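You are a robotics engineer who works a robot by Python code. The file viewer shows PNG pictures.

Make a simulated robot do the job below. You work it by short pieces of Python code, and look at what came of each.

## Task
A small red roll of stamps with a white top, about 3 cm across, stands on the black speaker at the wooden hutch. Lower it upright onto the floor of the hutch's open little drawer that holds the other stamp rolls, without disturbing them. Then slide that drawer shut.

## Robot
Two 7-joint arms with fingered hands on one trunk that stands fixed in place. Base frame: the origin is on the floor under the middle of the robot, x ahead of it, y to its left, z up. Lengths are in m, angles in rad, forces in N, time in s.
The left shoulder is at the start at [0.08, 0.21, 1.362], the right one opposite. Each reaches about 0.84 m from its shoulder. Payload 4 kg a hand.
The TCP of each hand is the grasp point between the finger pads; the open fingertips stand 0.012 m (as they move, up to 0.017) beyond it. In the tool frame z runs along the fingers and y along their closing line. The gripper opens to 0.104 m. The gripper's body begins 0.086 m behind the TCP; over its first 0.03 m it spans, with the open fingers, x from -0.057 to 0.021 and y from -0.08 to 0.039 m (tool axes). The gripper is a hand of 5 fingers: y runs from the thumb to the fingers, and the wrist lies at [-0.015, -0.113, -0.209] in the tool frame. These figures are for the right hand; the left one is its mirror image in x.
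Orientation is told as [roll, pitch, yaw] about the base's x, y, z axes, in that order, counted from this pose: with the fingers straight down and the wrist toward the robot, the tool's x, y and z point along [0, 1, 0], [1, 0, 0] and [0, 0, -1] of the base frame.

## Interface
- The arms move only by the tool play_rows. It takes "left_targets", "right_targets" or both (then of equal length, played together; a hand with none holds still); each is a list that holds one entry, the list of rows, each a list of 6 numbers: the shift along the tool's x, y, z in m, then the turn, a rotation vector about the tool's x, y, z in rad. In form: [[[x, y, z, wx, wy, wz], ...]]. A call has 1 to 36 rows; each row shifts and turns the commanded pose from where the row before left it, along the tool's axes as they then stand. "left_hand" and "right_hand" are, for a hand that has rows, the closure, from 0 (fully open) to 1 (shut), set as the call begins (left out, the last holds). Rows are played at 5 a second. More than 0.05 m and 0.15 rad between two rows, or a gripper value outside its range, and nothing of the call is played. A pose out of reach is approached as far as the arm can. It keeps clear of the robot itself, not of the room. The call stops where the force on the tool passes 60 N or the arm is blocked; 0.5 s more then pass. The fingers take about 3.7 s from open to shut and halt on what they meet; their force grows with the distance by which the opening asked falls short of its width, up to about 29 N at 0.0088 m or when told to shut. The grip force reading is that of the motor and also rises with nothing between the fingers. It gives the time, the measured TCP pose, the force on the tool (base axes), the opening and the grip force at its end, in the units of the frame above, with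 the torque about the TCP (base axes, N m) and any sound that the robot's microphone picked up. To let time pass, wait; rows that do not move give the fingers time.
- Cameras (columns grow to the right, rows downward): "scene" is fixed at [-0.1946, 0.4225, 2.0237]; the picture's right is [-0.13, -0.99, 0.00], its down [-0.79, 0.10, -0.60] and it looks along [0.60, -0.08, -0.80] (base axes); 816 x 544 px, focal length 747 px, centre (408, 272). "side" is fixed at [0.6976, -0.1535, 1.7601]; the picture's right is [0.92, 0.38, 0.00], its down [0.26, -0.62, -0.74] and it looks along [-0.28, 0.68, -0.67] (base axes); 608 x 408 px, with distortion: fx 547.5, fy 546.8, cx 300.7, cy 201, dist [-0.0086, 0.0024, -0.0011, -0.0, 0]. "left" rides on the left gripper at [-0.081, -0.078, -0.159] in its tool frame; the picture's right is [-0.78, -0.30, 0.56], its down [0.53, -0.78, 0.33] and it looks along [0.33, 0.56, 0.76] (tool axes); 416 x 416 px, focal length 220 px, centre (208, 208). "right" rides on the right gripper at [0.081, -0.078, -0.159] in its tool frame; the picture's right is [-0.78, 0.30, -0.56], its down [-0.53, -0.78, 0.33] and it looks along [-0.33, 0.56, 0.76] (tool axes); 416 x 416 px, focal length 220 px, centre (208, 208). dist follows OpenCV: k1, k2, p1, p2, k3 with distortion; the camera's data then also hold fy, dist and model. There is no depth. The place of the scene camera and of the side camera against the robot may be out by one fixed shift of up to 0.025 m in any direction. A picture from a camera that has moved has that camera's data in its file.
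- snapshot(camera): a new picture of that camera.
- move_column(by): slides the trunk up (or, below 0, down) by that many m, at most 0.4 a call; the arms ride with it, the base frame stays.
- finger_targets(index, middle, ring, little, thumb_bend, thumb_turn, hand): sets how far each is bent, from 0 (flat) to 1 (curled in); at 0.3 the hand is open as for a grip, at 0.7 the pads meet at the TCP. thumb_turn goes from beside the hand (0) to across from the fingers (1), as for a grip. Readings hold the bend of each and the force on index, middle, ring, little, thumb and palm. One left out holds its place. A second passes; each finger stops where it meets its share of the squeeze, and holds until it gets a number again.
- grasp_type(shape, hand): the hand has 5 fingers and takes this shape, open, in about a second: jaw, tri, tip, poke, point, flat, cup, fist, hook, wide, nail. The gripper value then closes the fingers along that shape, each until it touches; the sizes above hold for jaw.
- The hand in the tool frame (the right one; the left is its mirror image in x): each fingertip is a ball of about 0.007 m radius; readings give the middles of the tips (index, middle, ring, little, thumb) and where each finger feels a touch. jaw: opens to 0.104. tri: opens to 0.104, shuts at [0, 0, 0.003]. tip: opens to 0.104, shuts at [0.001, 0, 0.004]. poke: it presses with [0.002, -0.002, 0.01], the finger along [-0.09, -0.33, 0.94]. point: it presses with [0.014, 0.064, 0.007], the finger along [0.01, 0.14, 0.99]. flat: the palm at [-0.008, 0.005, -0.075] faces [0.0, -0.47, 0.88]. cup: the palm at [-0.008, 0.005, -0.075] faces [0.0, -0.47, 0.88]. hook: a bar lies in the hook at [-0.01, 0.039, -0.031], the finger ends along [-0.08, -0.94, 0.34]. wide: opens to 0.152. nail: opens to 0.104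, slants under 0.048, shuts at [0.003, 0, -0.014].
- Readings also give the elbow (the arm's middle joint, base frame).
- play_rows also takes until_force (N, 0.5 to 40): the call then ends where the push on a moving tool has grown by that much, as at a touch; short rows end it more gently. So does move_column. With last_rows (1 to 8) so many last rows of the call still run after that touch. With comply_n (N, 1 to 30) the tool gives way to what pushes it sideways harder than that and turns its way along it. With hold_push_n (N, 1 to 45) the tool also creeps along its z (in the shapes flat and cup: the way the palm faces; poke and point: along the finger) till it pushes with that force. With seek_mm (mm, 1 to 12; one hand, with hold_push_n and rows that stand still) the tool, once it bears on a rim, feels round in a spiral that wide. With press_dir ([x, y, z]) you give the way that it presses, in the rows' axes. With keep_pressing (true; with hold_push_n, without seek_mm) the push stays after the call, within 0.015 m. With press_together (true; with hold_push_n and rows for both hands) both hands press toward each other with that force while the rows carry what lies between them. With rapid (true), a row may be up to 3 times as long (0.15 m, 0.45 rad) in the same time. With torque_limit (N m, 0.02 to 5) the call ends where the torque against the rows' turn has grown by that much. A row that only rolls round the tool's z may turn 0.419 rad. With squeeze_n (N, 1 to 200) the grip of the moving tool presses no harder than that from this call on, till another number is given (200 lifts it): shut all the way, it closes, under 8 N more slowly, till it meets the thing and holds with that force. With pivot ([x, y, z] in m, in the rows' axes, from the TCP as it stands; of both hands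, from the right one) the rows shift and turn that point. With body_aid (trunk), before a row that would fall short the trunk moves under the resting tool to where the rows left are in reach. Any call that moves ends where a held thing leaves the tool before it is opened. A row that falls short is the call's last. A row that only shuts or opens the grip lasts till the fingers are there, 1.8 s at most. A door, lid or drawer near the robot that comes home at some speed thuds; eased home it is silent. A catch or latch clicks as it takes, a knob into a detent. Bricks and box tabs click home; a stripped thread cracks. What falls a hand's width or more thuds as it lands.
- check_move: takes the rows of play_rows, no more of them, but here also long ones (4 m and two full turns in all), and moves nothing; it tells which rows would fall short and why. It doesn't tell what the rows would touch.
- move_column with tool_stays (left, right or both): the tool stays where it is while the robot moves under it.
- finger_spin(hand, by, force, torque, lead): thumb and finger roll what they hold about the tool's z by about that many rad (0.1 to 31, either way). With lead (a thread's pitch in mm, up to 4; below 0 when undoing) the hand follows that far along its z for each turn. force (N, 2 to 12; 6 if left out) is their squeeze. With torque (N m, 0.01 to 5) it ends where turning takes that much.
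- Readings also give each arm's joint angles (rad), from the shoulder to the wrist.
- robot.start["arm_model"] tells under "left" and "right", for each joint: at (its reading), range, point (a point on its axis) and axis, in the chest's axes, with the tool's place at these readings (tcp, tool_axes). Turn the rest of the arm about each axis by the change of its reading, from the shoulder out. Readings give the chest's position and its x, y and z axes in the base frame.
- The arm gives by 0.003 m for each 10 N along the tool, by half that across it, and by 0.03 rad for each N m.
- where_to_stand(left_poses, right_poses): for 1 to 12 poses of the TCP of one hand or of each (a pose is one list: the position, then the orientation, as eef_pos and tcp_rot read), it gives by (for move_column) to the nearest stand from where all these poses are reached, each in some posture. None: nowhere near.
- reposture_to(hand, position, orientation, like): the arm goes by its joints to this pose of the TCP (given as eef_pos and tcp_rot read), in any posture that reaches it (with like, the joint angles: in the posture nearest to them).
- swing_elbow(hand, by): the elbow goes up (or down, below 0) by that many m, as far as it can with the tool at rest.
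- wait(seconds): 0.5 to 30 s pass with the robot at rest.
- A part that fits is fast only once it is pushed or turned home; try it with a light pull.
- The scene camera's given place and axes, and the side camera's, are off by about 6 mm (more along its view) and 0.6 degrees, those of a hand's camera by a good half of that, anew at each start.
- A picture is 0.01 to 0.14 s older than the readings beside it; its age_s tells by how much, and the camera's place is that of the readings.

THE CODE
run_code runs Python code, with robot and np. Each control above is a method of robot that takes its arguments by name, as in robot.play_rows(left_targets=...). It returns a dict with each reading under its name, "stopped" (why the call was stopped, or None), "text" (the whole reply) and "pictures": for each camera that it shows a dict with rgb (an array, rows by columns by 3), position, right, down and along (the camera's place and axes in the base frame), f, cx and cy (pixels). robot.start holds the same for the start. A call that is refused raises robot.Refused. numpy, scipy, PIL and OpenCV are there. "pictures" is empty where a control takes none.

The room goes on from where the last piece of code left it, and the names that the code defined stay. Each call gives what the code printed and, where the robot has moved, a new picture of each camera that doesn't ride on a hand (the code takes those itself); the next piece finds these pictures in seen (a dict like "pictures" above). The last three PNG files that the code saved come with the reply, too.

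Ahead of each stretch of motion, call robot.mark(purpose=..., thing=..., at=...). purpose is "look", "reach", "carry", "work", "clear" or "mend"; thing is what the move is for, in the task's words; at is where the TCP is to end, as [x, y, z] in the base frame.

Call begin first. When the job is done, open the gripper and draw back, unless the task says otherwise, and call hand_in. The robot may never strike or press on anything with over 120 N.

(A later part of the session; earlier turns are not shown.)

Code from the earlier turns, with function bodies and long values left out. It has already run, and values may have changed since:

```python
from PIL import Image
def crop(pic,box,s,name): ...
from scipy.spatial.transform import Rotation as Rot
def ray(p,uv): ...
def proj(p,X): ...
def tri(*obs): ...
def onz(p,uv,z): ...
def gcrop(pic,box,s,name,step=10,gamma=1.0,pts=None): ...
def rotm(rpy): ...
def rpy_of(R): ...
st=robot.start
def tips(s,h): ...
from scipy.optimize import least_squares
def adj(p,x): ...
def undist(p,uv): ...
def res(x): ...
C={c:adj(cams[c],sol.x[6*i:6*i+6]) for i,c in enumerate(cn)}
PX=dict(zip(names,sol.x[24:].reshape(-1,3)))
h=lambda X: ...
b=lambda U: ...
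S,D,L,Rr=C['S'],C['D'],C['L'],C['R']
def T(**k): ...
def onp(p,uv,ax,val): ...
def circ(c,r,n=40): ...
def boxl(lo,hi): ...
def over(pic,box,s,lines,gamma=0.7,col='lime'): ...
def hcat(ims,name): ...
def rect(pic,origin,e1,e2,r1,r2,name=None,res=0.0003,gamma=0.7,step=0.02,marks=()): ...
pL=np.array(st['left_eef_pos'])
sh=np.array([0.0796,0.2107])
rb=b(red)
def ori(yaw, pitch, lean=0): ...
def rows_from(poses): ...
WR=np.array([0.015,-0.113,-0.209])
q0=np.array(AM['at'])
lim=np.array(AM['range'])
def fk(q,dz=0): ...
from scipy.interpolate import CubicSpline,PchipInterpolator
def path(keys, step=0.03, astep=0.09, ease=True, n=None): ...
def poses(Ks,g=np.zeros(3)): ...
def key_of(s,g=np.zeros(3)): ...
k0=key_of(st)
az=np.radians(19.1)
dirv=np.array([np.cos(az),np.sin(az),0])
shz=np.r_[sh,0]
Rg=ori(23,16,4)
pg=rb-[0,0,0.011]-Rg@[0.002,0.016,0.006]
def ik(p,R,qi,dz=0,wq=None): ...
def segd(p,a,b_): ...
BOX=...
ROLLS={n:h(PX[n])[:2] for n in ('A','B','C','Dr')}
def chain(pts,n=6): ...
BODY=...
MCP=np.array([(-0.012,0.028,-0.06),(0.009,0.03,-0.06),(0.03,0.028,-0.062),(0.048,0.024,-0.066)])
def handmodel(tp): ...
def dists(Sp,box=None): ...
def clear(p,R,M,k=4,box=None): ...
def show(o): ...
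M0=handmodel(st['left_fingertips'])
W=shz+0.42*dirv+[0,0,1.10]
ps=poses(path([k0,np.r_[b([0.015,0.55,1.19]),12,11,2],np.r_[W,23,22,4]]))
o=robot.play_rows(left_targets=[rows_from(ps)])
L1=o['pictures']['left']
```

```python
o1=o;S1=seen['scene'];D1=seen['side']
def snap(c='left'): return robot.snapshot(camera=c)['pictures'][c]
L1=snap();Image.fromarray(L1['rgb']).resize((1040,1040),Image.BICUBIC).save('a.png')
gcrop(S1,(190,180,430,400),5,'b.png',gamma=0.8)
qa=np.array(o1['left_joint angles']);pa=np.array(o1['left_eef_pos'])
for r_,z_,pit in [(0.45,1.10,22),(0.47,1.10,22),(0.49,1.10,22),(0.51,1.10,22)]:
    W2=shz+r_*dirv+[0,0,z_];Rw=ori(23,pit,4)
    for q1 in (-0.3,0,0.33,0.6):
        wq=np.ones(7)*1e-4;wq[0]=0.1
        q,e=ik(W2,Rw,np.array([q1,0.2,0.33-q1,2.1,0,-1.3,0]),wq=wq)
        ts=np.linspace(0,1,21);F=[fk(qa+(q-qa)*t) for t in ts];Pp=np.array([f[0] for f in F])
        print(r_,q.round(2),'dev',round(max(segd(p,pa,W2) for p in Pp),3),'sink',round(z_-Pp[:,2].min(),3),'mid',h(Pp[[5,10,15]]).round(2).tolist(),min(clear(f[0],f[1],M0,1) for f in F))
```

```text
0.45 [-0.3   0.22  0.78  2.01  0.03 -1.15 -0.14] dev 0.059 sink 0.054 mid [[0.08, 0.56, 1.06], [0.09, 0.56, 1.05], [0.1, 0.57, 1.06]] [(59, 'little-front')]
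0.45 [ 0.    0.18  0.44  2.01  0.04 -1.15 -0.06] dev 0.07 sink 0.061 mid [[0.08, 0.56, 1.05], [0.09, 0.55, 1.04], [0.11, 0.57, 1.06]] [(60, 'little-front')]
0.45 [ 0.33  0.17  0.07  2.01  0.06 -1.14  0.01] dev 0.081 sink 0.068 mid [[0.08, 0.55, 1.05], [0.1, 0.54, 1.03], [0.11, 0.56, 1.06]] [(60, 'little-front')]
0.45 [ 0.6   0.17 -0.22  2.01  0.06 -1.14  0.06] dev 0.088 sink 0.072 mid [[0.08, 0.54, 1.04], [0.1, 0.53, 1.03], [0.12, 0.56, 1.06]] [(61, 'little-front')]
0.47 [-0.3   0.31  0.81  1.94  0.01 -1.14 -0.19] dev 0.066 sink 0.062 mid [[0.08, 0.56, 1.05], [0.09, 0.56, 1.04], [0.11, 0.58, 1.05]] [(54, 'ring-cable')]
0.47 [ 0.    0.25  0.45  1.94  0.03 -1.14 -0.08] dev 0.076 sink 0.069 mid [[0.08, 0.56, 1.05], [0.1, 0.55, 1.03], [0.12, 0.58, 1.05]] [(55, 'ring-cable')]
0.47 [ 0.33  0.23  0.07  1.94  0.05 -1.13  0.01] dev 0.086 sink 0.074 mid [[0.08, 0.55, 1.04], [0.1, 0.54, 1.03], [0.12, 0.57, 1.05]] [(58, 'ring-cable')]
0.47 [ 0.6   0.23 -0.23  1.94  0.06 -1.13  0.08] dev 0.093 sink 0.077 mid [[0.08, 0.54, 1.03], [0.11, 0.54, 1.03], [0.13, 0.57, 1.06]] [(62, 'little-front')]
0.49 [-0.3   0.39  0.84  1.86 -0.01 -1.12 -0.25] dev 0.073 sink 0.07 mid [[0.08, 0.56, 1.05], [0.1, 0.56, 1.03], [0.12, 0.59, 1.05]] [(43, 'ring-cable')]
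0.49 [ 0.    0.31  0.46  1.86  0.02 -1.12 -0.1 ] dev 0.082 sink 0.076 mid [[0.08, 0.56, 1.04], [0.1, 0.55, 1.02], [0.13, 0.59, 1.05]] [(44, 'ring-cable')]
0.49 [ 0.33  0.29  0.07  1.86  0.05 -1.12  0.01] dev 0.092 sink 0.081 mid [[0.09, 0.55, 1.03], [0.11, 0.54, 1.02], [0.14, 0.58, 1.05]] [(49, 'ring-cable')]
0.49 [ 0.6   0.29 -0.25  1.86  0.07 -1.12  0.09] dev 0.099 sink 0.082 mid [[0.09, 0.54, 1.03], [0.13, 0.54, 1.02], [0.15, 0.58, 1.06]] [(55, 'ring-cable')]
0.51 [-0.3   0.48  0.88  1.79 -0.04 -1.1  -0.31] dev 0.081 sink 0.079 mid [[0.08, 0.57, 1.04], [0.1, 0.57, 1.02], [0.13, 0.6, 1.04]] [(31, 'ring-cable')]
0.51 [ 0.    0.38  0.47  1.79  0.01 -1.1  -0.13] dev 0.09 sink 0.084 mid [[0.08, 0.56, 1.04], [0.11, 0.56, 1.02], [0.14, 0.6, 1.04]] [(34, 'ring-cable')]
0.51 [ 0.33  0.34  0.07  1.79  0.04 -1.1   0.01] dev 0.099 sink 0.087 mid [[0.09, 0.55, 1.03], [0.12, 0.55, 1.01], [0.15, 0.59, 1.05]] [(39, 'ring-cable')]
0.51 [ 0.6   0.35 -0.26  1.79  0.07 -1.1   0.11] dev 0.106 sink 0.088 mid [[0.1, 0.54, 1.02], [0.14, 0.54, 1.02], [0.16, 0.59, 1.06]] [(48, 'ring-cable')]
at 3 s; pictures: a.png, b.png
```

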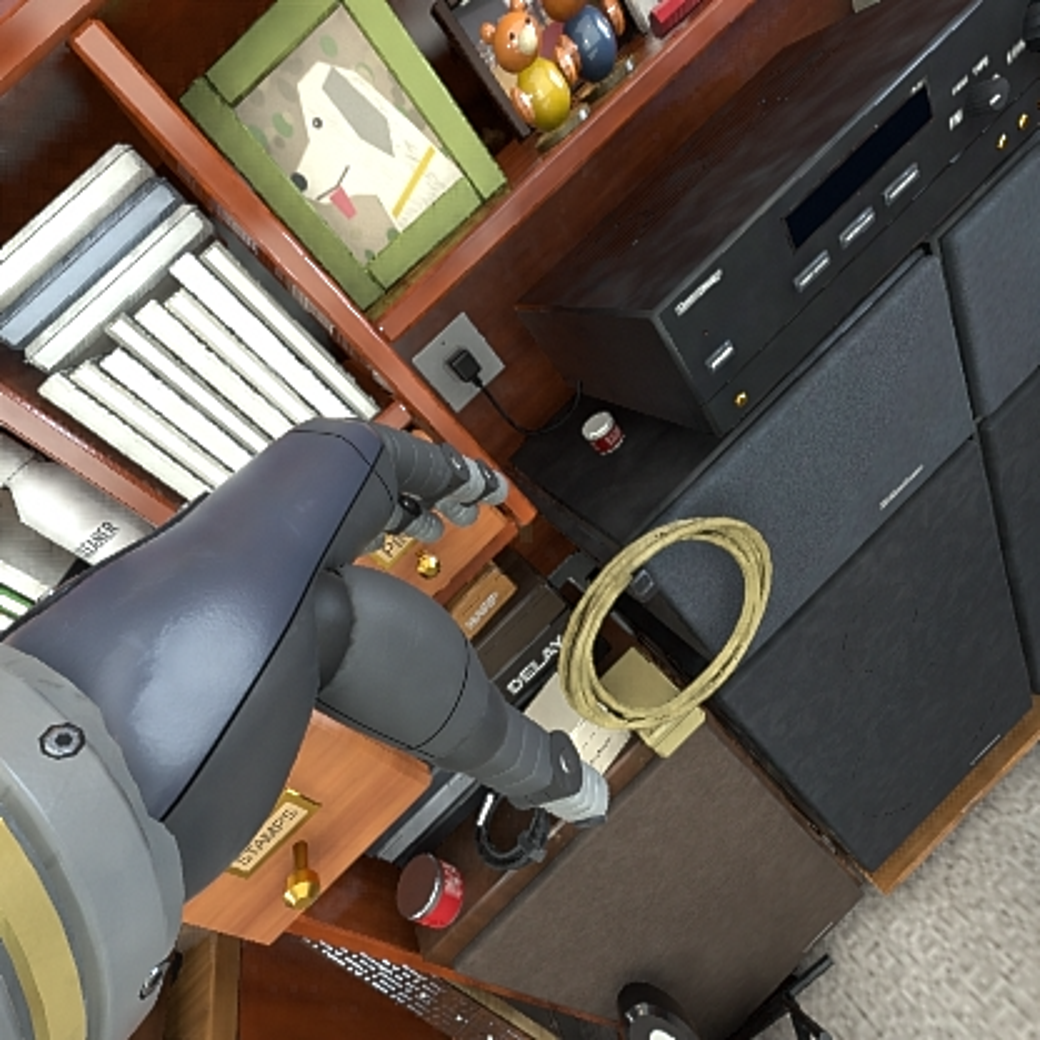

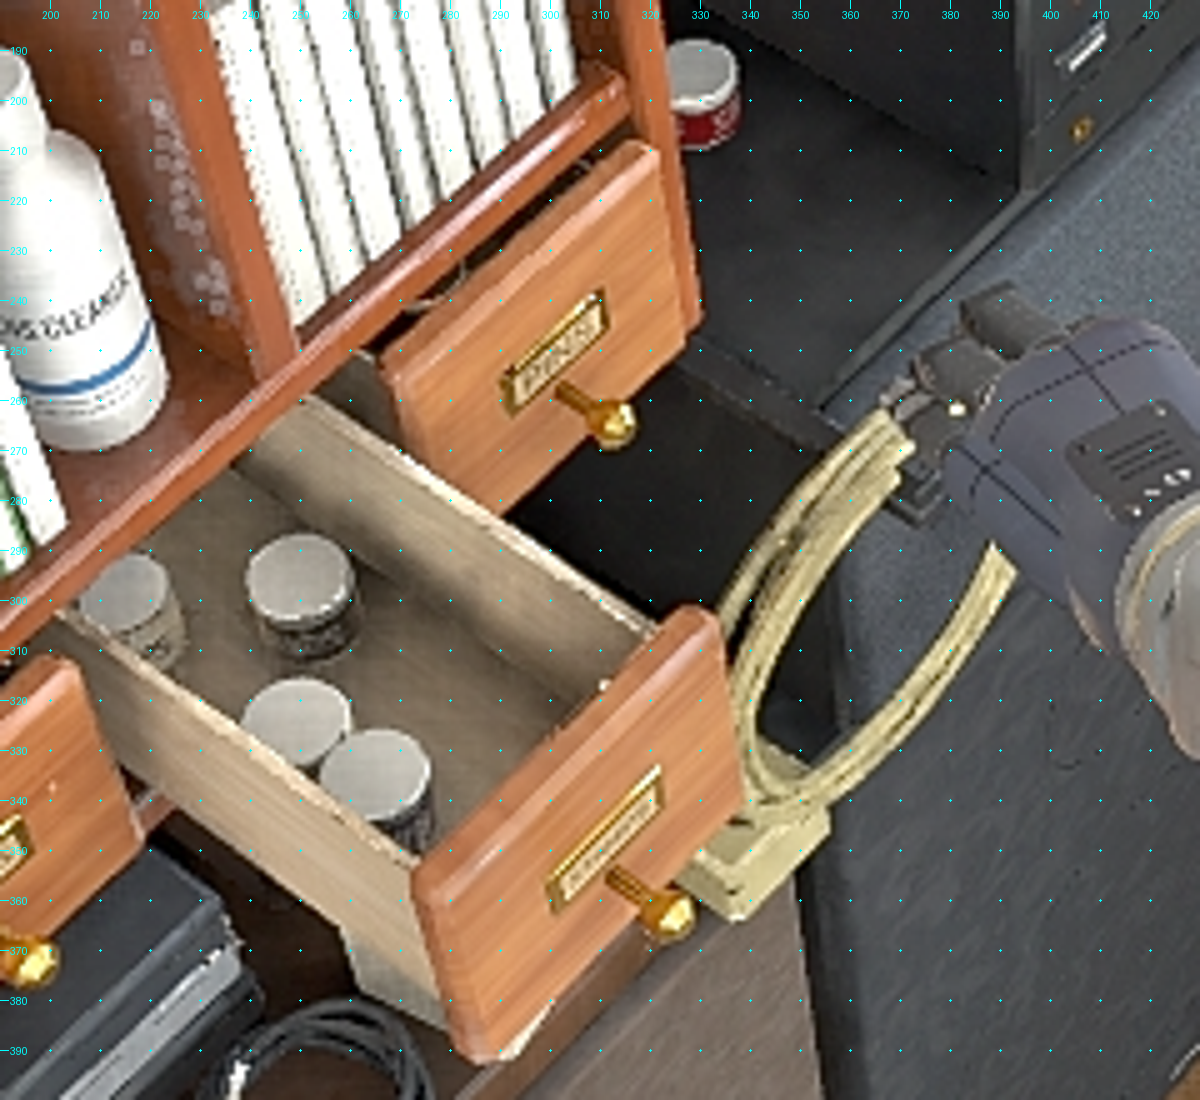

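```python
BOX['infront']=((-0.128,0.659,1.015),(-0.019,0.665,1.097))
for v in (0.69,0.71,0.73):
    print(v,[onp(L1,q,1,v).round(3) for q in [(224,265),(232,238),(248,219),(280,207),(309,228)]])
print('red',onp(L1,(239,170),2,0.951),'knob',proj(L1,PX['knob'])*2.5,'knobR',proj(L1,PX['knobR'])*2.5,'jack',proj(L1,PX['jack'])*2.5,'eye',proj(L1,PX['eye'])*2.5)
for r_,z_,pit in [(0.44,1.07,18),(0.45,1.07,22),(0.46,1.07,22),(0.46,1.065,18),(0.48,1.065,18)]:
    W2=shz+r_*dirv+[0,0,z_];Rw=ori(23,pit,4)
    for q1 in (-0.6,-0.3,0):
        wq=np.ones(7)*1e-4;wq[0]=0.1
        q,e=ik(W2,Rw,np.array([q1,0.2,0.33-q1,2.1,0,-1.3,0]),wq=wq)
        ts=np.linspace(0,1,21);F=[fk(qa+(q-qa)*t) for t in ts];Pp=np.array([f[0] for f in F])
        print(r_,q.round(2),'dev',round(max(segd(p,pa,W2) for p in Pp),3),'sink',round(z_-Pp[:,2].min(),3),min(clear(f[0],f[1],M0,1) for f in F))
```

```text
0.69 [array([0.074, 0.69 , 0.968]), array([0.112, 0.69 , 0.997]), array([0.15 , 0.69 , 1.002]), array([0.203, 0.69 , 0.973]), array([0.228, 0.69 , 0.886])]
0.71 [array([0.071, 0.71 , 0.948]), array([0.113, 0.71 , 0.979]), array([0.154, 0.71 , 0.984]), array([0.211, 0.71 , 0.953]), array([0.237, 0.71 , 0.859])]
0.73 [array([0.069, 0.73 , 0.928]), array([0.114, 0.73 , 0.962]), array([0.157, 0.73 , 0.967]), array([0.218, 0.73 , 0.934]), array([0.247, 0.73 , 0.833])]
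red [0.2486 0.9068 0.951 ] knob [299.4709 894.3013] knobR [427.9102 566.2969] jack [744.4956 401.4423] eye [320.9358 119.8446]
0.44 [-0.6   0.26  1.13  1.98  0.01 -1.15 -0.23] dev 0.049 sink 0.027 [(54, 'ring-cable')]
0.44 [-0.3   0.17  0.77  1.98  0.04 -1.15 -0.1 ] dev 0.059 sink 0.035 [(53, 'ring-cable')]
0.44 [ 0.    0.14  0.43  1.98  0.05 -1.15 -0.04] dev 0.07 sink 0.042 [(54, 'ring-cable')]
0.45 [-0.6   0.2   1.1   1.96  0.05 -1.04 -0.18] dev 0.046 sink 0.024 [(53, 'ring-cable')]
0.45 [-0.3   0.13  0.75  1.96  0.06 -1.03 -0.09] dev 0.058 sink 0.032 [(51, 'ring-cable')]
0.45 [ 0.    0.11  0.42  1.96  0.06 -1.03 -0.04] dev 0.069 sink 0.04 [(51, 'ring-cable')]
0.46 [-0.6   0.27  1.14  1.92  0.04 -1.04 -0.25] dev 0.052 sink 0.028 [(47, 'ring-cable')]
0.46 [-0.3   0.18  0.77  1.92  0.05 -1.03 -0.12] dev 0.063 sink 0.036 [(46, 'ring-cable')]
0.46 [ 0.    0.14  0.43  1.92  0.05 -1.03 -0.05] dev 0.074 sink 0.043 [(46, 'ring-cable')]
0.46 [-0.6   0.39  1.2   1.9  -0.02 -1.12 -0.35] dev 0.059 sink 0.032 [(39, 'ring-cable')]
0.46 [-0.3   0.25  0.79  1.9   0.02 -1.12 -0.15] dev 0.07 sink 0.039 [(39, 'ring-cable')]
0.46 [ 0.    0.2   0.44  1.9   0.04 -1.12 -0.06] dev 0.081 sink 0.046 [(39, 'ring-cable')]
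0.48 [-0.6   0.58  1.32  1.83 -0.08 -1.1  -0.52] dev 0.07 sink 0.041 [(26, 'ring-cable')]
0.48 [-0.3   0.33  0.83  1.83 -0.01 -1.11 -0.21] dev 0.079 sink 0.048 [(27, 'ring-cable')]
0.48 [ 0.    0.27  0.46  1.83  0.03 -1.11 -0.09] dev 0.09 sink 0.053 [(29, 'ring-cable')]
at 3 s; pictures: none, as the robot has not moved
```

```python
W2=shz+0.455*dirv+[0,0,1.07];Rw=ori(23,20,4)
wq=np.ones(7)*1e-4;wq[0]=0.1
q,e=ik(W2,Rw,np.array([-0.1,0.2,0.5,2.0,0,-1.1,0]),wq=wq);print(q)
robot.mark(purpose='reach',thing='red roll of stamps',at=[float(x) for x in pg])
o=robot.reposture_to(hand='left',position=[float(x) for x in W2],orientation=[float(x) for x in rpy_of(Rw)],like=[float(x) for x in q]);show(o)
if o['stopped'] is None:
    o=robot.finger_targets(index=0.37,middle=0.37,ring=0.98,little=0.98,thumb_bend=0.67,hand='left');show(o)
L2=snap();Image.fromarray(L2['rgb']).resize((1040,1040),Image.BICUBIC).save('a.png');o2=o
```

```text
[-0.1     0.1678  0.5457  1.9329  0.0454 -1.0874 -0.0725]
stopped None t 6.3
hutch [0.1054 0.6142 1.0708] key [22.9 19.6  4.2]
time_s: 6.3
left_eef_pos: [0.5088, 0.3598, 1.0708]
left_tcp_rot: [-0.074, -0.342, 0.4]
left_wrist_force: [0.2, -0.4, -0.2]
left_torque: [0.0, 0.01, -0.03]
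left_finger_gap: 0.1035
left_finger_force: 0.1
left_shape: jaw
left_bend: [0.3, 0.3, 0.3, 0.3, 0.3, 0.97]
left_finger forces: [0.0, 0.0, 0.1, 0.1, 0.0, 0.1]
left_fingertips: [[-0.0059, 0.0579, 0.0026], [0.0111, 0.0587, 0.0045], [0.0282, 0.0601, -0.0004], [0.0435, 0.0571, -0.0193], [0.0, -0.0587, 0.0015]]
left_joint angles: [-0.08, 0.166, 0.532, 1.948, 0.059, -1.107, -0.077]
left_elbow: [0.1114, 0.1985, 1.0637]
trunk travel left (down, up): [-0.737, 0.103]
chest position: [0.0033, 0.0022, 1.3626]
chest axes: [[1.0, 0.0, -0.0027], [0.0, 1.0, -0.0009], [0.0027, 0.0009, 1.0]]
stopped None t 7.6
hutch [0.1054 0.6143 1.071 ] key [22.6 19.8  3.9]
time_s: 7.6
left_eef_pos: [0.5089, 0.3599, 1.071]
left_tcp_rot: [-0.068, -0.346, 0.395]
left_wrist_force: [0.1, -0.2, 0.1]
left_mean force: [-0.19, 0.31, -0.22]
left_torque: [-0.02, 0.0, 0.07]
left_finger_gap: 0.0482
left_finger_force: 0.0
left_shape: fingers
left_bend: [0.37, 0.37, 0.72, 0.71, 0.68, 0.98]
left_finger forces: [0.0, 0.0, 0.0, 0.0, 0.0, 0.1]
left_fingertips: [[-0.0059, 0.05, 0.0036], [0.0107, 0.0497, 0.0041], [0.0269, 0.0043, -0.0068], [0.0413, 0.0071, -0.0125], [-0.0058, -0.0136, 0.0038]]
left_joint angles: [-0.084, 0.164, 0.532, 1.948, 0.051, -1.101, -0.077]
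left_elbow: [0.1114, 0.1985, 1.0637]
trunk travel left (down, up): [-0.737, 0.103]
chest position: [0.0031, 0.0021, 1.3626]
chest axes: [[1.0, 0.0, -0.0026], [0.0, 1.0, -0.0008], [0.0026, 0.0008, 1.0]]
at 8 s; pictures: scene, side, a.png
```

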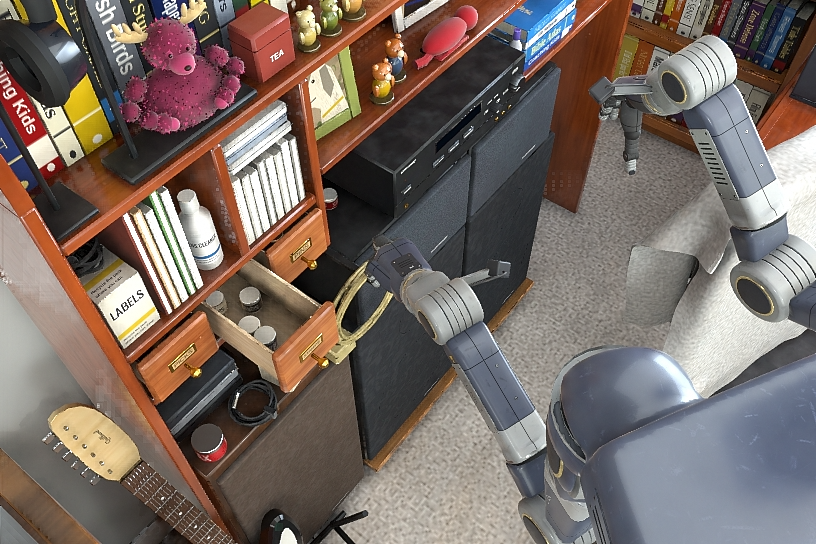

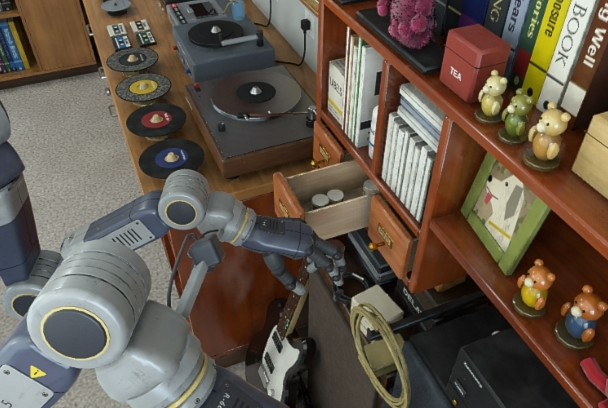

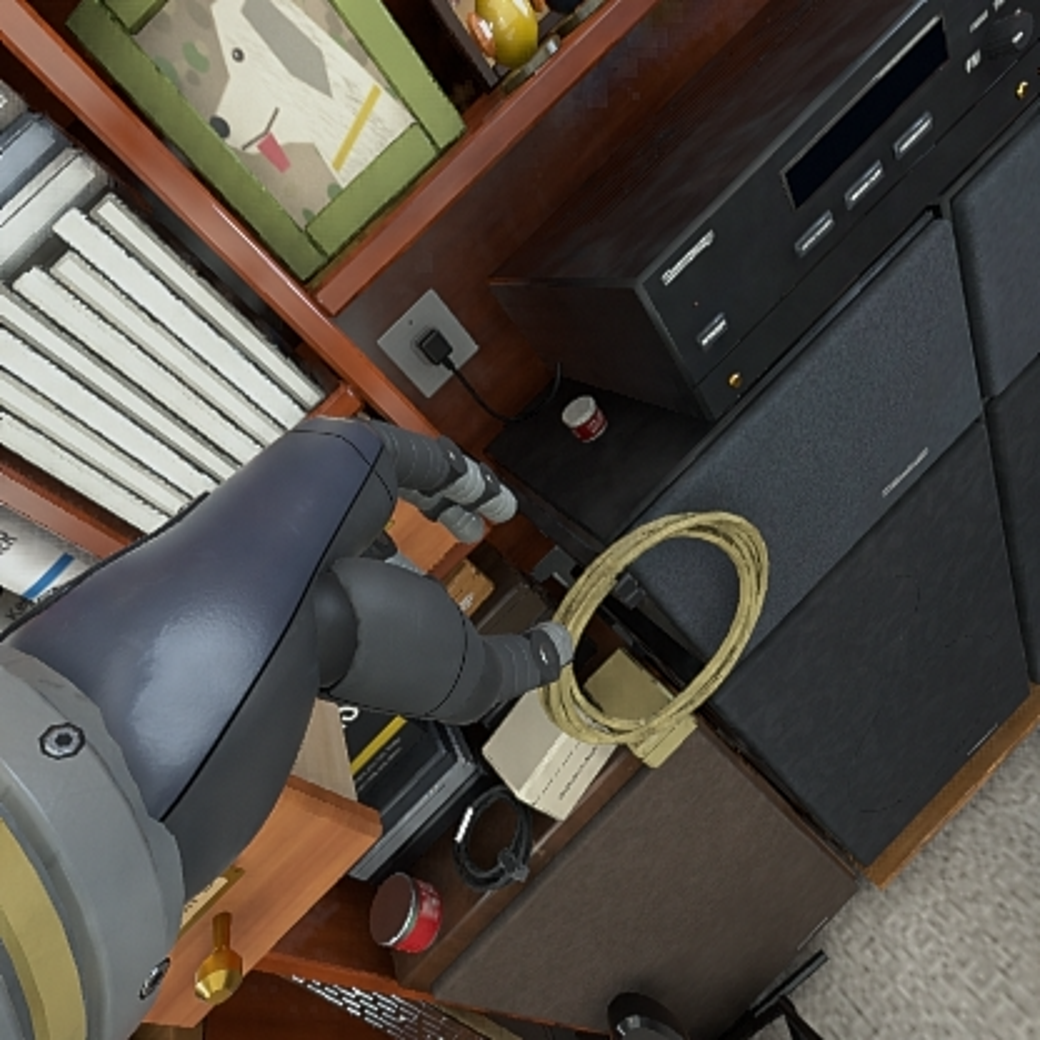

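```python
def fixc(pic,c): 
    q=dict(C[c]);q['rgb']=pic['rgb'];return q
D2=fixc(snap('side'),'D');S2=fixc(snap('scene'),'S');L2=snap();R2=snap('right')
t2=tips(o2,'left')
gcrop(D2,(225,195,365,320),8,'a.png',gamma=0.55,pts=t2)
gcrop(L2,(110,150,260,300),7,'b.png',gamma=0.55,pts=t2)
```

```text
at 8 s; pictures: a.png, b.png
```

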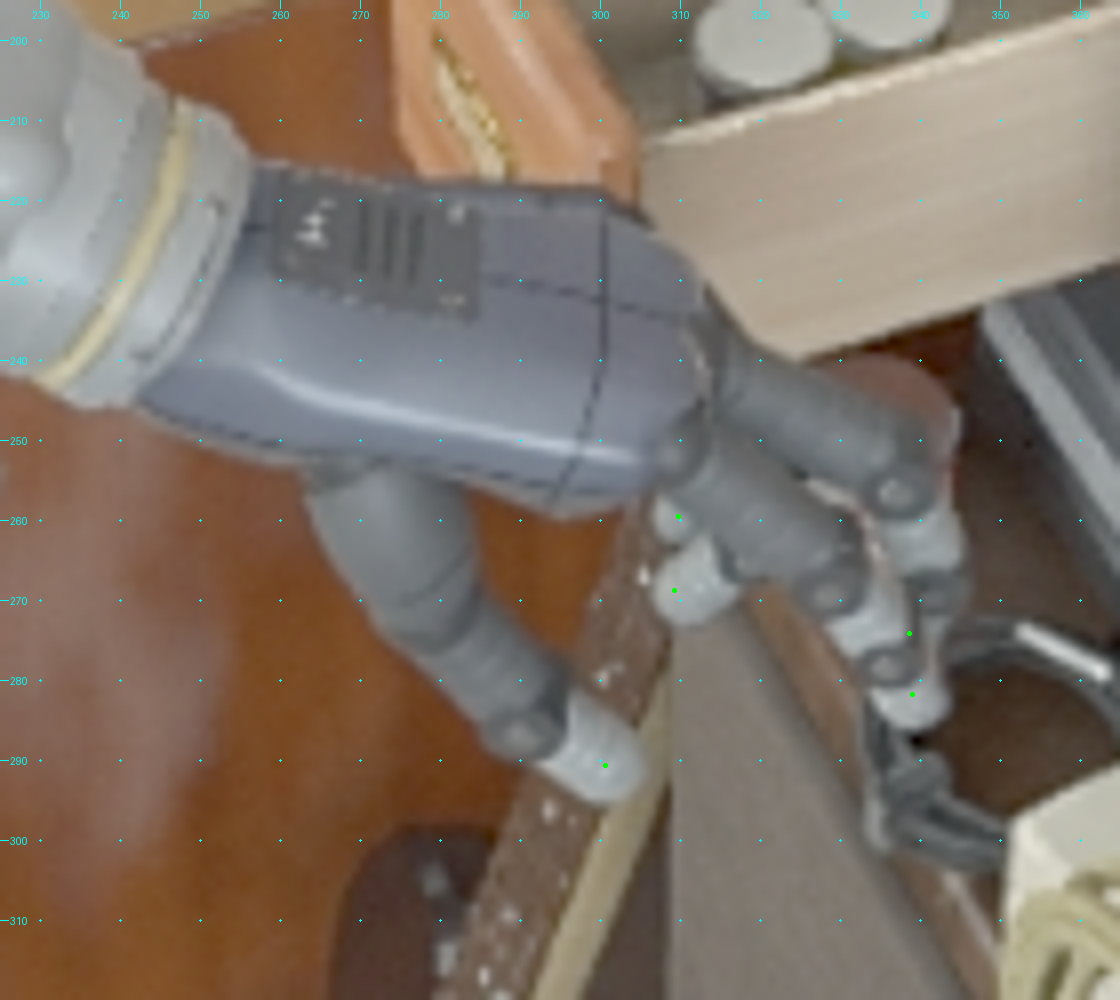

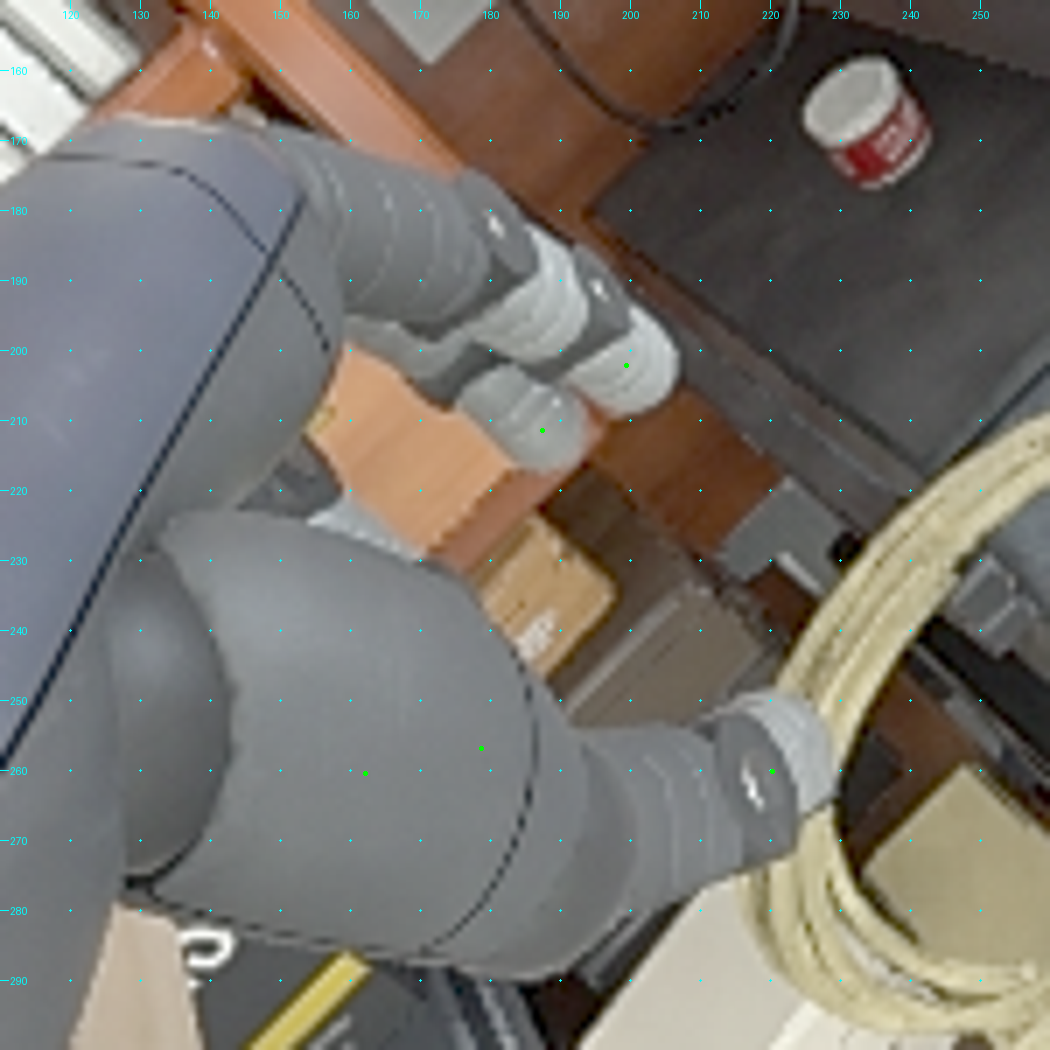

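```python
BOX['cable']=((0.05,0.685,0.85),(0.245,0.735,1.006))
M=handmodel(o2['left_fingertips'])
G=np.array([0.002,0.018,0.004])
Rg=ori(25,15,6);pg=rb-[0,0,0.010]-Rg@G
print('grasp',h(pg),np.linalg.norm((pg+Rg@WR)[:2]-sh),(pg+Rg@WR)[2],clear(pg,Rg,M,8))
W3=b([0.186,0.785,1.02])
kc=np.r_[W2,23,20,4]
ps=poses(path([kc,np.r_[b([0.147,0.705,1.058]),24,19,5],np.r_[W3,25,18,6]]))
for p,R in ps: print(h(p),clear(p,R,M,3))
for p,R in poses(path([np.r_[W3,25,18,6],np.r_[pg+[0,0,0.035]-0.008*dirv,25,15,6]])): print('  next',h(p),clear(p,R,M,3))
assert min(clear(p,R,M,1)[0][0] for p,R in ps)>12
o=robot.play_rows(left_targets=[rows_from(ps)]);show(o);o3=o
L3=snap();Image.fromarray(L3['rgb']).resize((1040,1040),Image.BICUBIC).save('a.png')
```

```text
grasp [0.2423 0.8885 0.9404] 0.595690776333328 1.110397261137621 [(-6, 'wrist-unitlow'), (-2, 'wrist-unit'), (0, 'thumb-speaker'), (3, 'wrist-drR'), (12, 'ring-speaker'), (15, 'index-receiver'), (15, 'middle-speaker'), (17, 'index-speaker')]
[0.106  0.6146 1.07  ] [(68, 'little-front'), (69, 'palm-front'), (72, 'middle-cable')]
[0.1096 0.6226 1.0699] [(70, 'little-front'), (70, 'middle-cable'), (70, 'palm-front')]
[0.1166 0.6384 1.0689] [(68, 'middle-cable'), (70, 'index-cable'), (70, 'ring-cable')]
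[0.1265 0.6606 1.0663] [(57, 'thumb-cable'), (60, 'ring-cable'), (65, 'little-cable')]
[0.1364 0.6824 1.0626] [(44, 'thumb-cable'), (54, 'middle-drR'), (55, 'ring-cable')]
[0.1463 0.7036 1.0583] [(37, 'thumb-cable'), (43, 'middle-unitlow'), (45, 'middle-drR')]
[0.1562 0.7244 1.0524] [(25, 'little-drR'), (28, 'palm-drR'), (29, 'middle-unitlow')]
[0.166  0.7447 1.0437] [(7, 'little-drR'), (7, 'palm-drR'), (19, 'ring-drR')]
[0.1758 0.7646 1.0329] [(1, 'little-unitlow'), (1, 'palm-unitlow'), (2, 'little-drR')]
[0.1826 0.7783 1.0244] [(-13, 'palm-unitlow'), (-12, 'little-unitlow'), (2, 'palm-unit')]
[0.186 0.785 1.02 ] [(-14, 'little-unitlow'), (-14, 'palm-unitlow'), (2, 'palm-unit')]
  next [0.186 0.785 1.02 ] [(-14, 'little-unitlow'), (-14, 'palm-unitlow'), (2, 'palm-unit')]
  next [0.1905 0.7932 1.0162] [(-13, 'palm-unitlow'), (-9, 'little-unitlow'), (2, 'palm-unit')]
  next [0.1995 0.8097 1.0086] [(-10, 'palm-unitlow'), (0, 'little-unitlow'), (2, 'palm-unit')]
  next [0.2124 0.8331 0.9977] [(-6, 'palm-unitlow'), (2, 'palm-unit'), (13, 'little-unitlow')]
  next [0.2253 0.8566 0.9868] [(0, 'palm-unitlow'), (2, 'wrist-unit'), (2, 'wrist-unitlow')]
  next [0.2343 0.873  0.9792] [(-2, 'wrist-unit'), (-2, 'wrist-unitlow'), (7, 'wrist-shelf')]
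  next [0.2389 0.8813 0.9754] [(-5, 'wrist-unit'), (-4, 'wrist-unitlow'), (1, 'wrist-shelf')]
Traceback (most recent call last):
  File "code20", line 12, in <module>
    assert min(clear(p,R,M,1)[0][0] for p,R in ps)>12
           ^^^^^^^^^^^^^^^^^^^^^^^^^^^^^^^^^^^^^^^^^^
AssertionError
at 8 s; pictures: none, as the robot has not moved
```

```python
def ring3(c,axis,r,n=30):
    axis=np.array(axis,float);axis/=np.linalg.norm(axis);e1=np.cross(axis,[0.3,0.5,0.1]);e1/=np.linalg.norm(e1);e2=np.cross(axis,e1)
    a=np.linspace(0,2*np.pi,n);return np.array(c)+r*(np.outer(np.cos(a),e1)+np.outer(np.sin(a),e2))
ha=np.array([0,0.604,0.797])
cr=np.array([-0.78,-0.30,0.56]);cd=np.array([0.53,-0.78,0.33]);ca=np.array([0.33,0.56,0.76]);cp=np.array([-0.081,-0.078,-0.159])
tl_=[ring3(WR+[s*0.033,0,0],[1,0,0],0.035) for s in (-1,1)]+[ring3(WR+ha*d,ha,0.033) for d in (0.04,0.07,0.093)]
tl_+=[cp+l@np.array([cr,cd,ca]) for l in boxl((-0.012,-0.012,-0.02),(0.012,0.012,0.0))]
def place(ls,s): 
    R=rotm(s['left_tcp_rot']);p=np.array(s['left_eef_pos']);return [h(l@R.T+p) for l in ls]
hcat([over(S2,(350,225,530,365),4.5,place(tl_,o2)),over(S,(260,235,460,355),4,place(tl_,st))],'a.png')
bl=sum([boxl(*BOX[n]) for n in ('receiver','shelf','unit','unitlow','drR','speaker')],[])
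hcat([over(L2,(80,60,330,260),3.4,bl),over(D2,(380,180,560,400),3.4,bl)],'b.png')
hcat([over(S2,(290,140,420,280),6,bl),over(L,(150,70,280,190),6,bl)],'c.png')
```

```text
at 8 s; pictures: a.png, b.png, c.png
```

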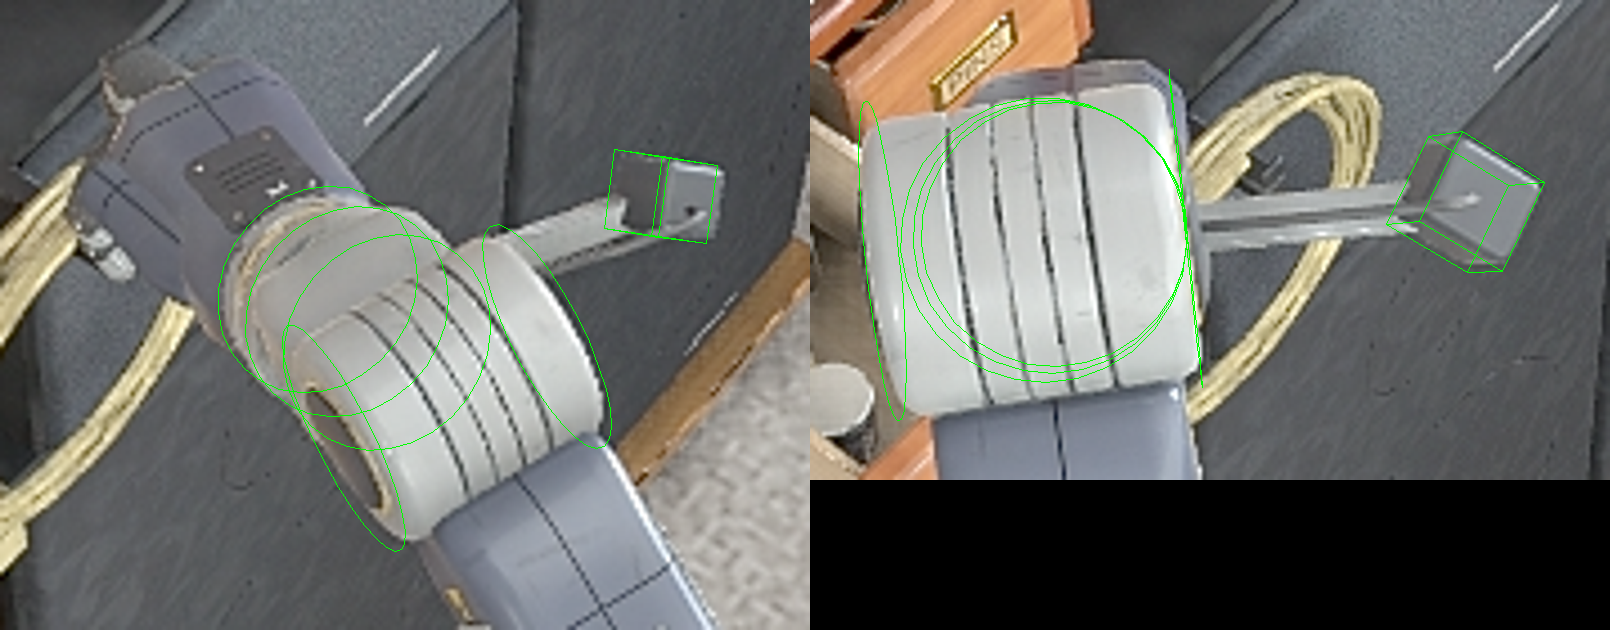

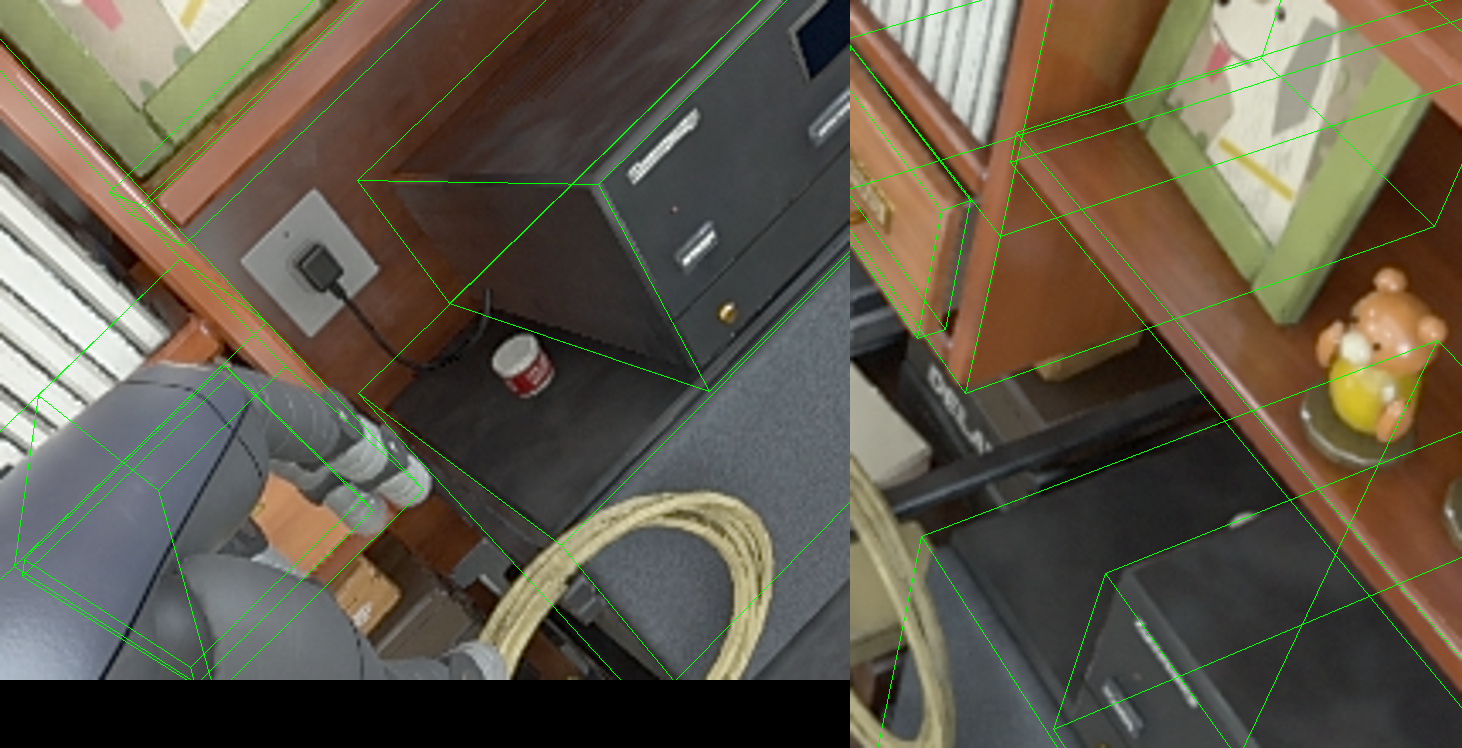

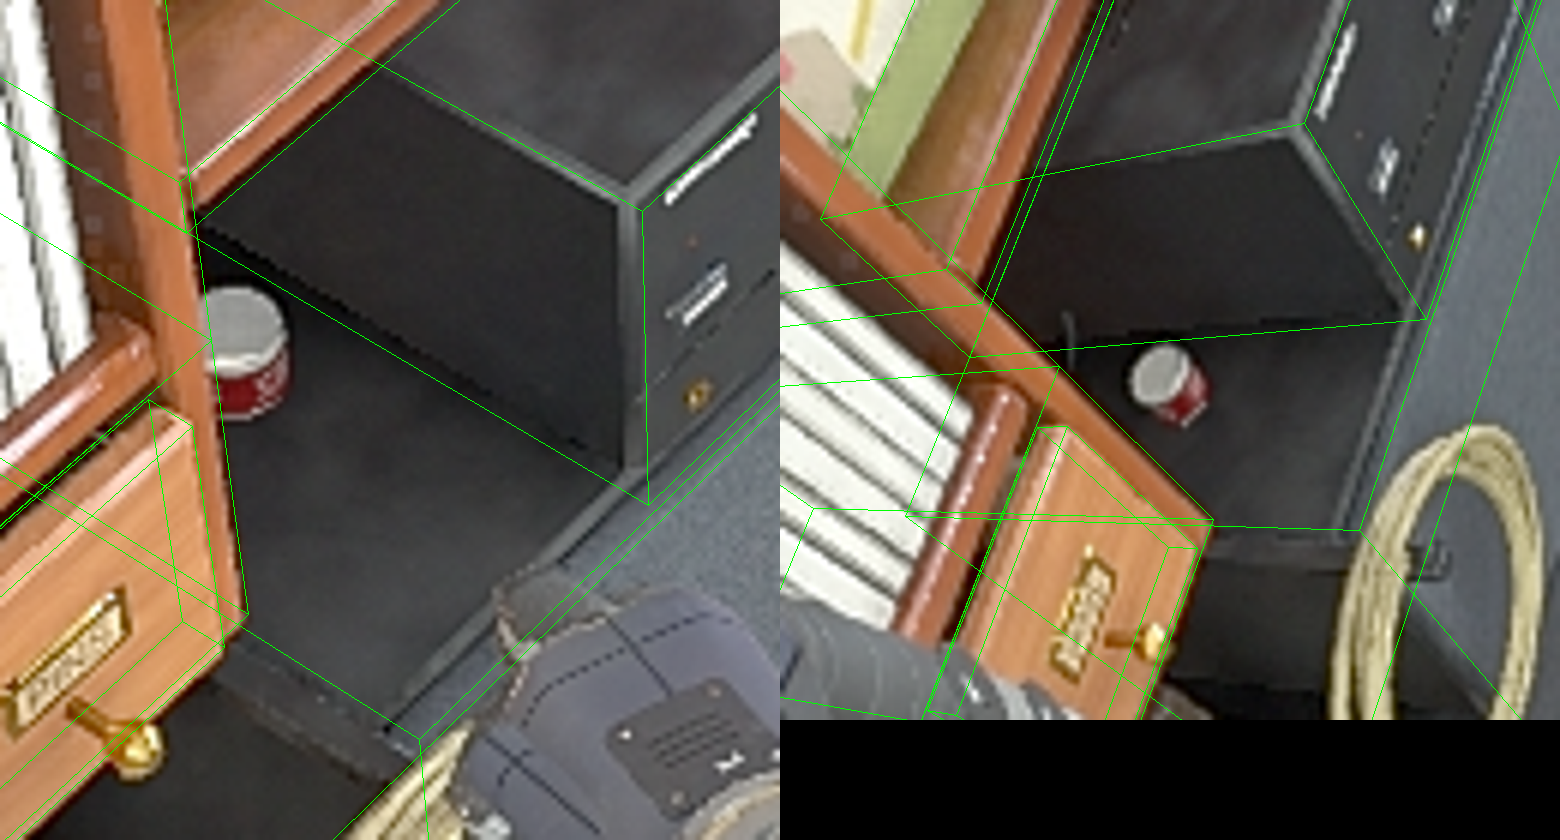

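```python
BOX['receiver']=((0.287,0.771,0.926),(0.73,1.1,1.059))
BOX['unit']=((-0.30,0.80,1.108),(0.138,1.1,1.36));BOX['unitlow']=((-0.012,0.80,0.99),(0.138,1.1,1.108))
BODY['wrist']=np.vstack([chain([np.r_[WR+ha*0.09,0.033],np.r_[WR,0.034]],8),np.r_[WR,0.044]])
BODY['cam']=np.vstack([np.r_[cp-0.01*ca,0.019],chain([np.r_[cp-0.01*ca,0.007],(-0.015,-0.078,-0.16,0.007)],8)])
M=handmodel(o2['left_fingertips'])
for yaw in (29,32,35,38,41):
  for pit,lean in ((16,0),(16,4),(15,8),(14,12),(13,16)):
    Rg=ori(yaw,pit,lean);pg=rb-[0,0,0.009]-Rg@G
    print(yaw,pit,lean,round(np.linalg.norm((pg+Rg@WR)[:2]-sh),4),[c for c in clear(pg,Rg,M,12) if 'speaker' not in c[1]][:5])
```

```text
29 16 0 0.5953 [(14, 'cam-receiver'), (16, 'index-receiver'), (18, 'palm-receiver'), (29, 'wrist-unitlow'), (33, 'middle-receiver')]
29 16 4 0.5928 [(17, 'cam-receiver'), (17, 'index-receiver'), (18, 'wrist-unitlow'), (23, 'palm-receiver'), (25, 'wrist-unit')]
29 15 8 0.5939 [(6, 'wrist-unitlow'), (13, 'wrist-unit'), (15, 'wrist-drR'), (17, 'index-receiver'), (20, 'palm-unitlow')]
29 14 12 0.5957 [(-6, 'wrist-unitlow'), (0, 'wrist-drR'), (3, 'wrist-unit'), (12, 'palm-unitlow'), (17, 'index-receiver')]
29 13 16 0.598 [(-18, 'wrist-unitlow'), (-14, 'wrist-drR'), (-6, 'wrist-unit'), (5, 'palm-unitlow'), (16, 'wrist-shelf')]
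32 16 0 0.5969 [(12, 'cam-receiver'), (16, 'index-receiver'), (17, 'palm-receiver'), (32, 'thumb-receiver'), (34, 'little-hook')]
32 16 4 0.5935 [(15, 'cam-receiver'), (18, 'index-receiver'), (22, 'palm-receiver'), (25, 'wrist-unitlow'), (32, 'little-hook')]
32 15 8 0.5935 [(14, 'wrist-unitlow'), (18, 'index-receiver'), (20, 'cam-receiver'), (20, 'wrist-unit'), (24, 'palm-unitlow')]
32 14 12 0.5942 [(2, 'wrist-unitlow'), (9, 'wrist-unit'), (10, 'wrist-drR'), (16, 'palm-unitlow'), (18, 'index-receiver')]
32 13 16 0.5955 [(-10, 'wrist-unitlow'), (-4, 'wrist-drR'), (0, 'wrist-unit'), (9, 'palm-unitlow'), (19, 'index-receiver')]
35 16 0 0.5992 [(10, 'cam-receiver'), (16, 'index-receiver'), (16, 'palm-receiver'), (30, 'thumb-receiver'), (34, 'little-hook')]
35 16 4 0.5948 [(14, 'cam-receiver'), (19, 'index-receiver'), (21, 'palm-receiver'), (30, 'thumb-receiver'), (32, 'wrist-unitlow')]
35 15 8 0.5938 [(18, 'cam-receiver'), (20, 'index-receiver'), (21, 'wrist-unitlow'), (26, 'palm-receiver'), (28, 'palm-unitlow')]
35 14 12 0.5935 [(9, 'wrist-unitlow'), (16, 'wrist-unit'), (19, 'wrist-drR'), (20, 'index-receiver'), (20, 'palm-unitlow')]
35 13 16 0.5937 [(-3, 'wrist-unitlow'), (5, 'wrist-drR'), (7, 'wrist-unit'), (13, 'palm-unitlow'), (20, 'index-receiver')]
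38 16 0 0.6021 [(8, 'cam-receiver'), (16, 'index-receiver'), (16, 'palm-receiver'), (28, 'thumb-receiver'), (33, 'wrist-receiver')]
38 16 4 0.5967 [(12, 'cam-receiver'), (20, 'index-receiver'), (21, 'palm-receiver'), (28, 'thumb-receiver'), (33, 'little-hook')]
38 15 8 0.5947 [(16, 'cam-receiver'), (21, 'index-receiver'), (26, 'palm-receiver'), (28, 'thumb-receiver'), (28, 'wrist-unitlow')]
38 14 12 0.5933 [(16, 'wrist-unitlow'), (21, 'index-receiver'), (22, 'cam-receiver'), (24, 'wrist-unit'), (25, 'palm-unitlow')]
38 13 16 0.5926 [(5, 'wrist-unitlow'), (13, 'wrist-unit'), (15, 'wrist-drR'), (17, 'palm-unitlow'), (22, 'index-receiver')]
41 16 0 0.6056 [(5, 'cam-receiver'), (15, 'index-receiver'), (15, 'palm-receiver'), (27, 'thumb-receiver'), (28, 'wrist-receiver')]
41 16 4 0.5993 [(10, 'cam-receiver'), (20, 'index-receiver'), (20, 'palm-receiver'), (27, 'thumb-receiver'), (33, 'little-hook')]
41 15 8 0.5963 [(15, 'cam-receiver'), (23, 'index-receiver'), (25, 'palm-receiver'), (27, 'thumb-receiver'), (31, 'little-hook')]
41 14 12 0.5939 [(20, 'cam-receiver'), (23, 'index-receiver'), (23, 'wrist-unitlow'), (27, 'thumb-receiver'), (29, 'little-hook')]
41 13 16 0.5921 [(12, 'wrist-unitlow'), (20, 'wrist-unit'), (21, 'palm-unitlow'), (23, 'index-receiver'), (24, 'wrist-drR')]
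at 8 s; pictures: none, as the robot has not moved
```

```python
Rg=ori(37,14,9);pg=rb-[0,0,0.009]-Rg@G
W3=b([0.212,0.775,1.015]);k3=np.r_[W3,38,17,8]
ps=poses(path([kc,np.r_[b([0.158,0.665,1.06]),31,19,6],np.r_[b([0.197,0.725,1.042]),37,18,7.5],k3]))
for p,R in ps: print(h(p),clear(p,R,M,3))
for p,R in poses(path([k3,np.r_[b([0.228,0.835,0.982]),38,15.5,9],np.r_[pg+[0,0,0.022]-0.008*dirv,37,14,9]])): print('  next',h(p),clear(p,R,M,3))
assert min(clear(p,R,M,1)[0][0] for p,R in ps)>12
robot.mark(purpose='reach',thing='red roll of stamps',at=[float(x) for x in pg])
o=robot.play_rows(left_targets=[rows_from(ps)]);show(o);o3=o;kc=k3
L3=snap();Image.fromarray(L3['rgb']).resize((1040,1040),Image.BICUBIC).save('a.png')
```

```text
[0.106  0.6146 1.07  ] [(68, 'little-front'), (69, 'palm-front'), (72, 'middle-cable')]
[0.1126 0.6207 1.0692] [(70, 'middle-cable'), (72, 'little-front'), (73, 'index-cable')]
[0.1255 0.6329 1.0672] [(66, 'middle-cable'), (69, 'index-cable'), (71, 'ring-cable')]
[0.1435 0.6505 1.0635] [(60, 'ring-cable'), (61, 'thumb-cable'), (62, 'middle-cable')]
[0.1609 0.668  1.0592] [(47, 'thumb-cable'), (52, 'ring-cable'), (56, 'little-cable')]
[0.1762 0.6879 1.054 ] [(34, 'thumb-cable'), (46, 'ring-cable'), (51, 'little-cable')]
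[0.1889 0.7095 1.0476] [(27, 'thumb-cable'), (39, 'ring-cable'), (44, 'little-cable')]
[0.1996 0.7304 1.0397] [(19, 'thumb-cable'), (31, 'ring-cable'), (36, 'little-cable')]
[0.2072 0.7518 1.0289] [(9, 'thumb-cable'), (27, 'little-unitlow'), (27, 'palm-unitlow')]
[0.2107 0.7673 1.0199] [(13, 'thumb-cable'), (15, 'little-unitlow'), (16, 'palm-unitlow')]
[0.212 0.775 1.015] [(11, 'little-unitlow'), (12, 'palm-unitlow'), (16, 'thumb-cable')]
  next [0.212 0.775 1.015] [(11, 'little-unitlow'), (12, 'palm-unitlow'), (16, 'thumb-cable')]
  next [0.2137 0.782  1.0106] [(10, 'little-unitlow'), (10, 'palm-unitlow'), (19, 'thumb-cable')]
  next [0.2172 0.796  1.0022] [(11, 'palm-unitlow'), (12, 'little-unitlow'), (25, 'thumb-cable')]
  next [0.2227 0.8164 0.9911] [(14, 'palm-unitlow'), (17, 'little-unitlow'), (29, 'palm-unit')]
  next [0.2286 0.8371 0.9811] [(17, 'palm-unitlow'), (23, 'little-unitlow'), (30, 'palm-unit')]
  next [0.2351 0.8581 0.9721] [(20, 'palm-unitlow'), (23, 'wrist-unitlow'), (28, 'wrist-unit')]
  next [0.2399 0.8731 0.9664] [(22, 'wrist-unitlow'), (23, 'palm-unitlow'), (25, 'wrist-unit')]
  next [0.2425 0.8806 0.9638] [(21, 'wrist-unitlow'), (23, 'wrist-unit'), (24, 'index-receiver')]
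Traceback (most recent call last):
  File "code23", line 7, in <module>
    assert min(clear(p,R,M,1)[0][0] for p,R in ps)>12
           ^^^^^^^^^^^^^^^^^^^^^^^^^^^^^^^^^^^^^^^^^^
AssertionError
at 8 s; pictures: none, as the robot has not moved
```

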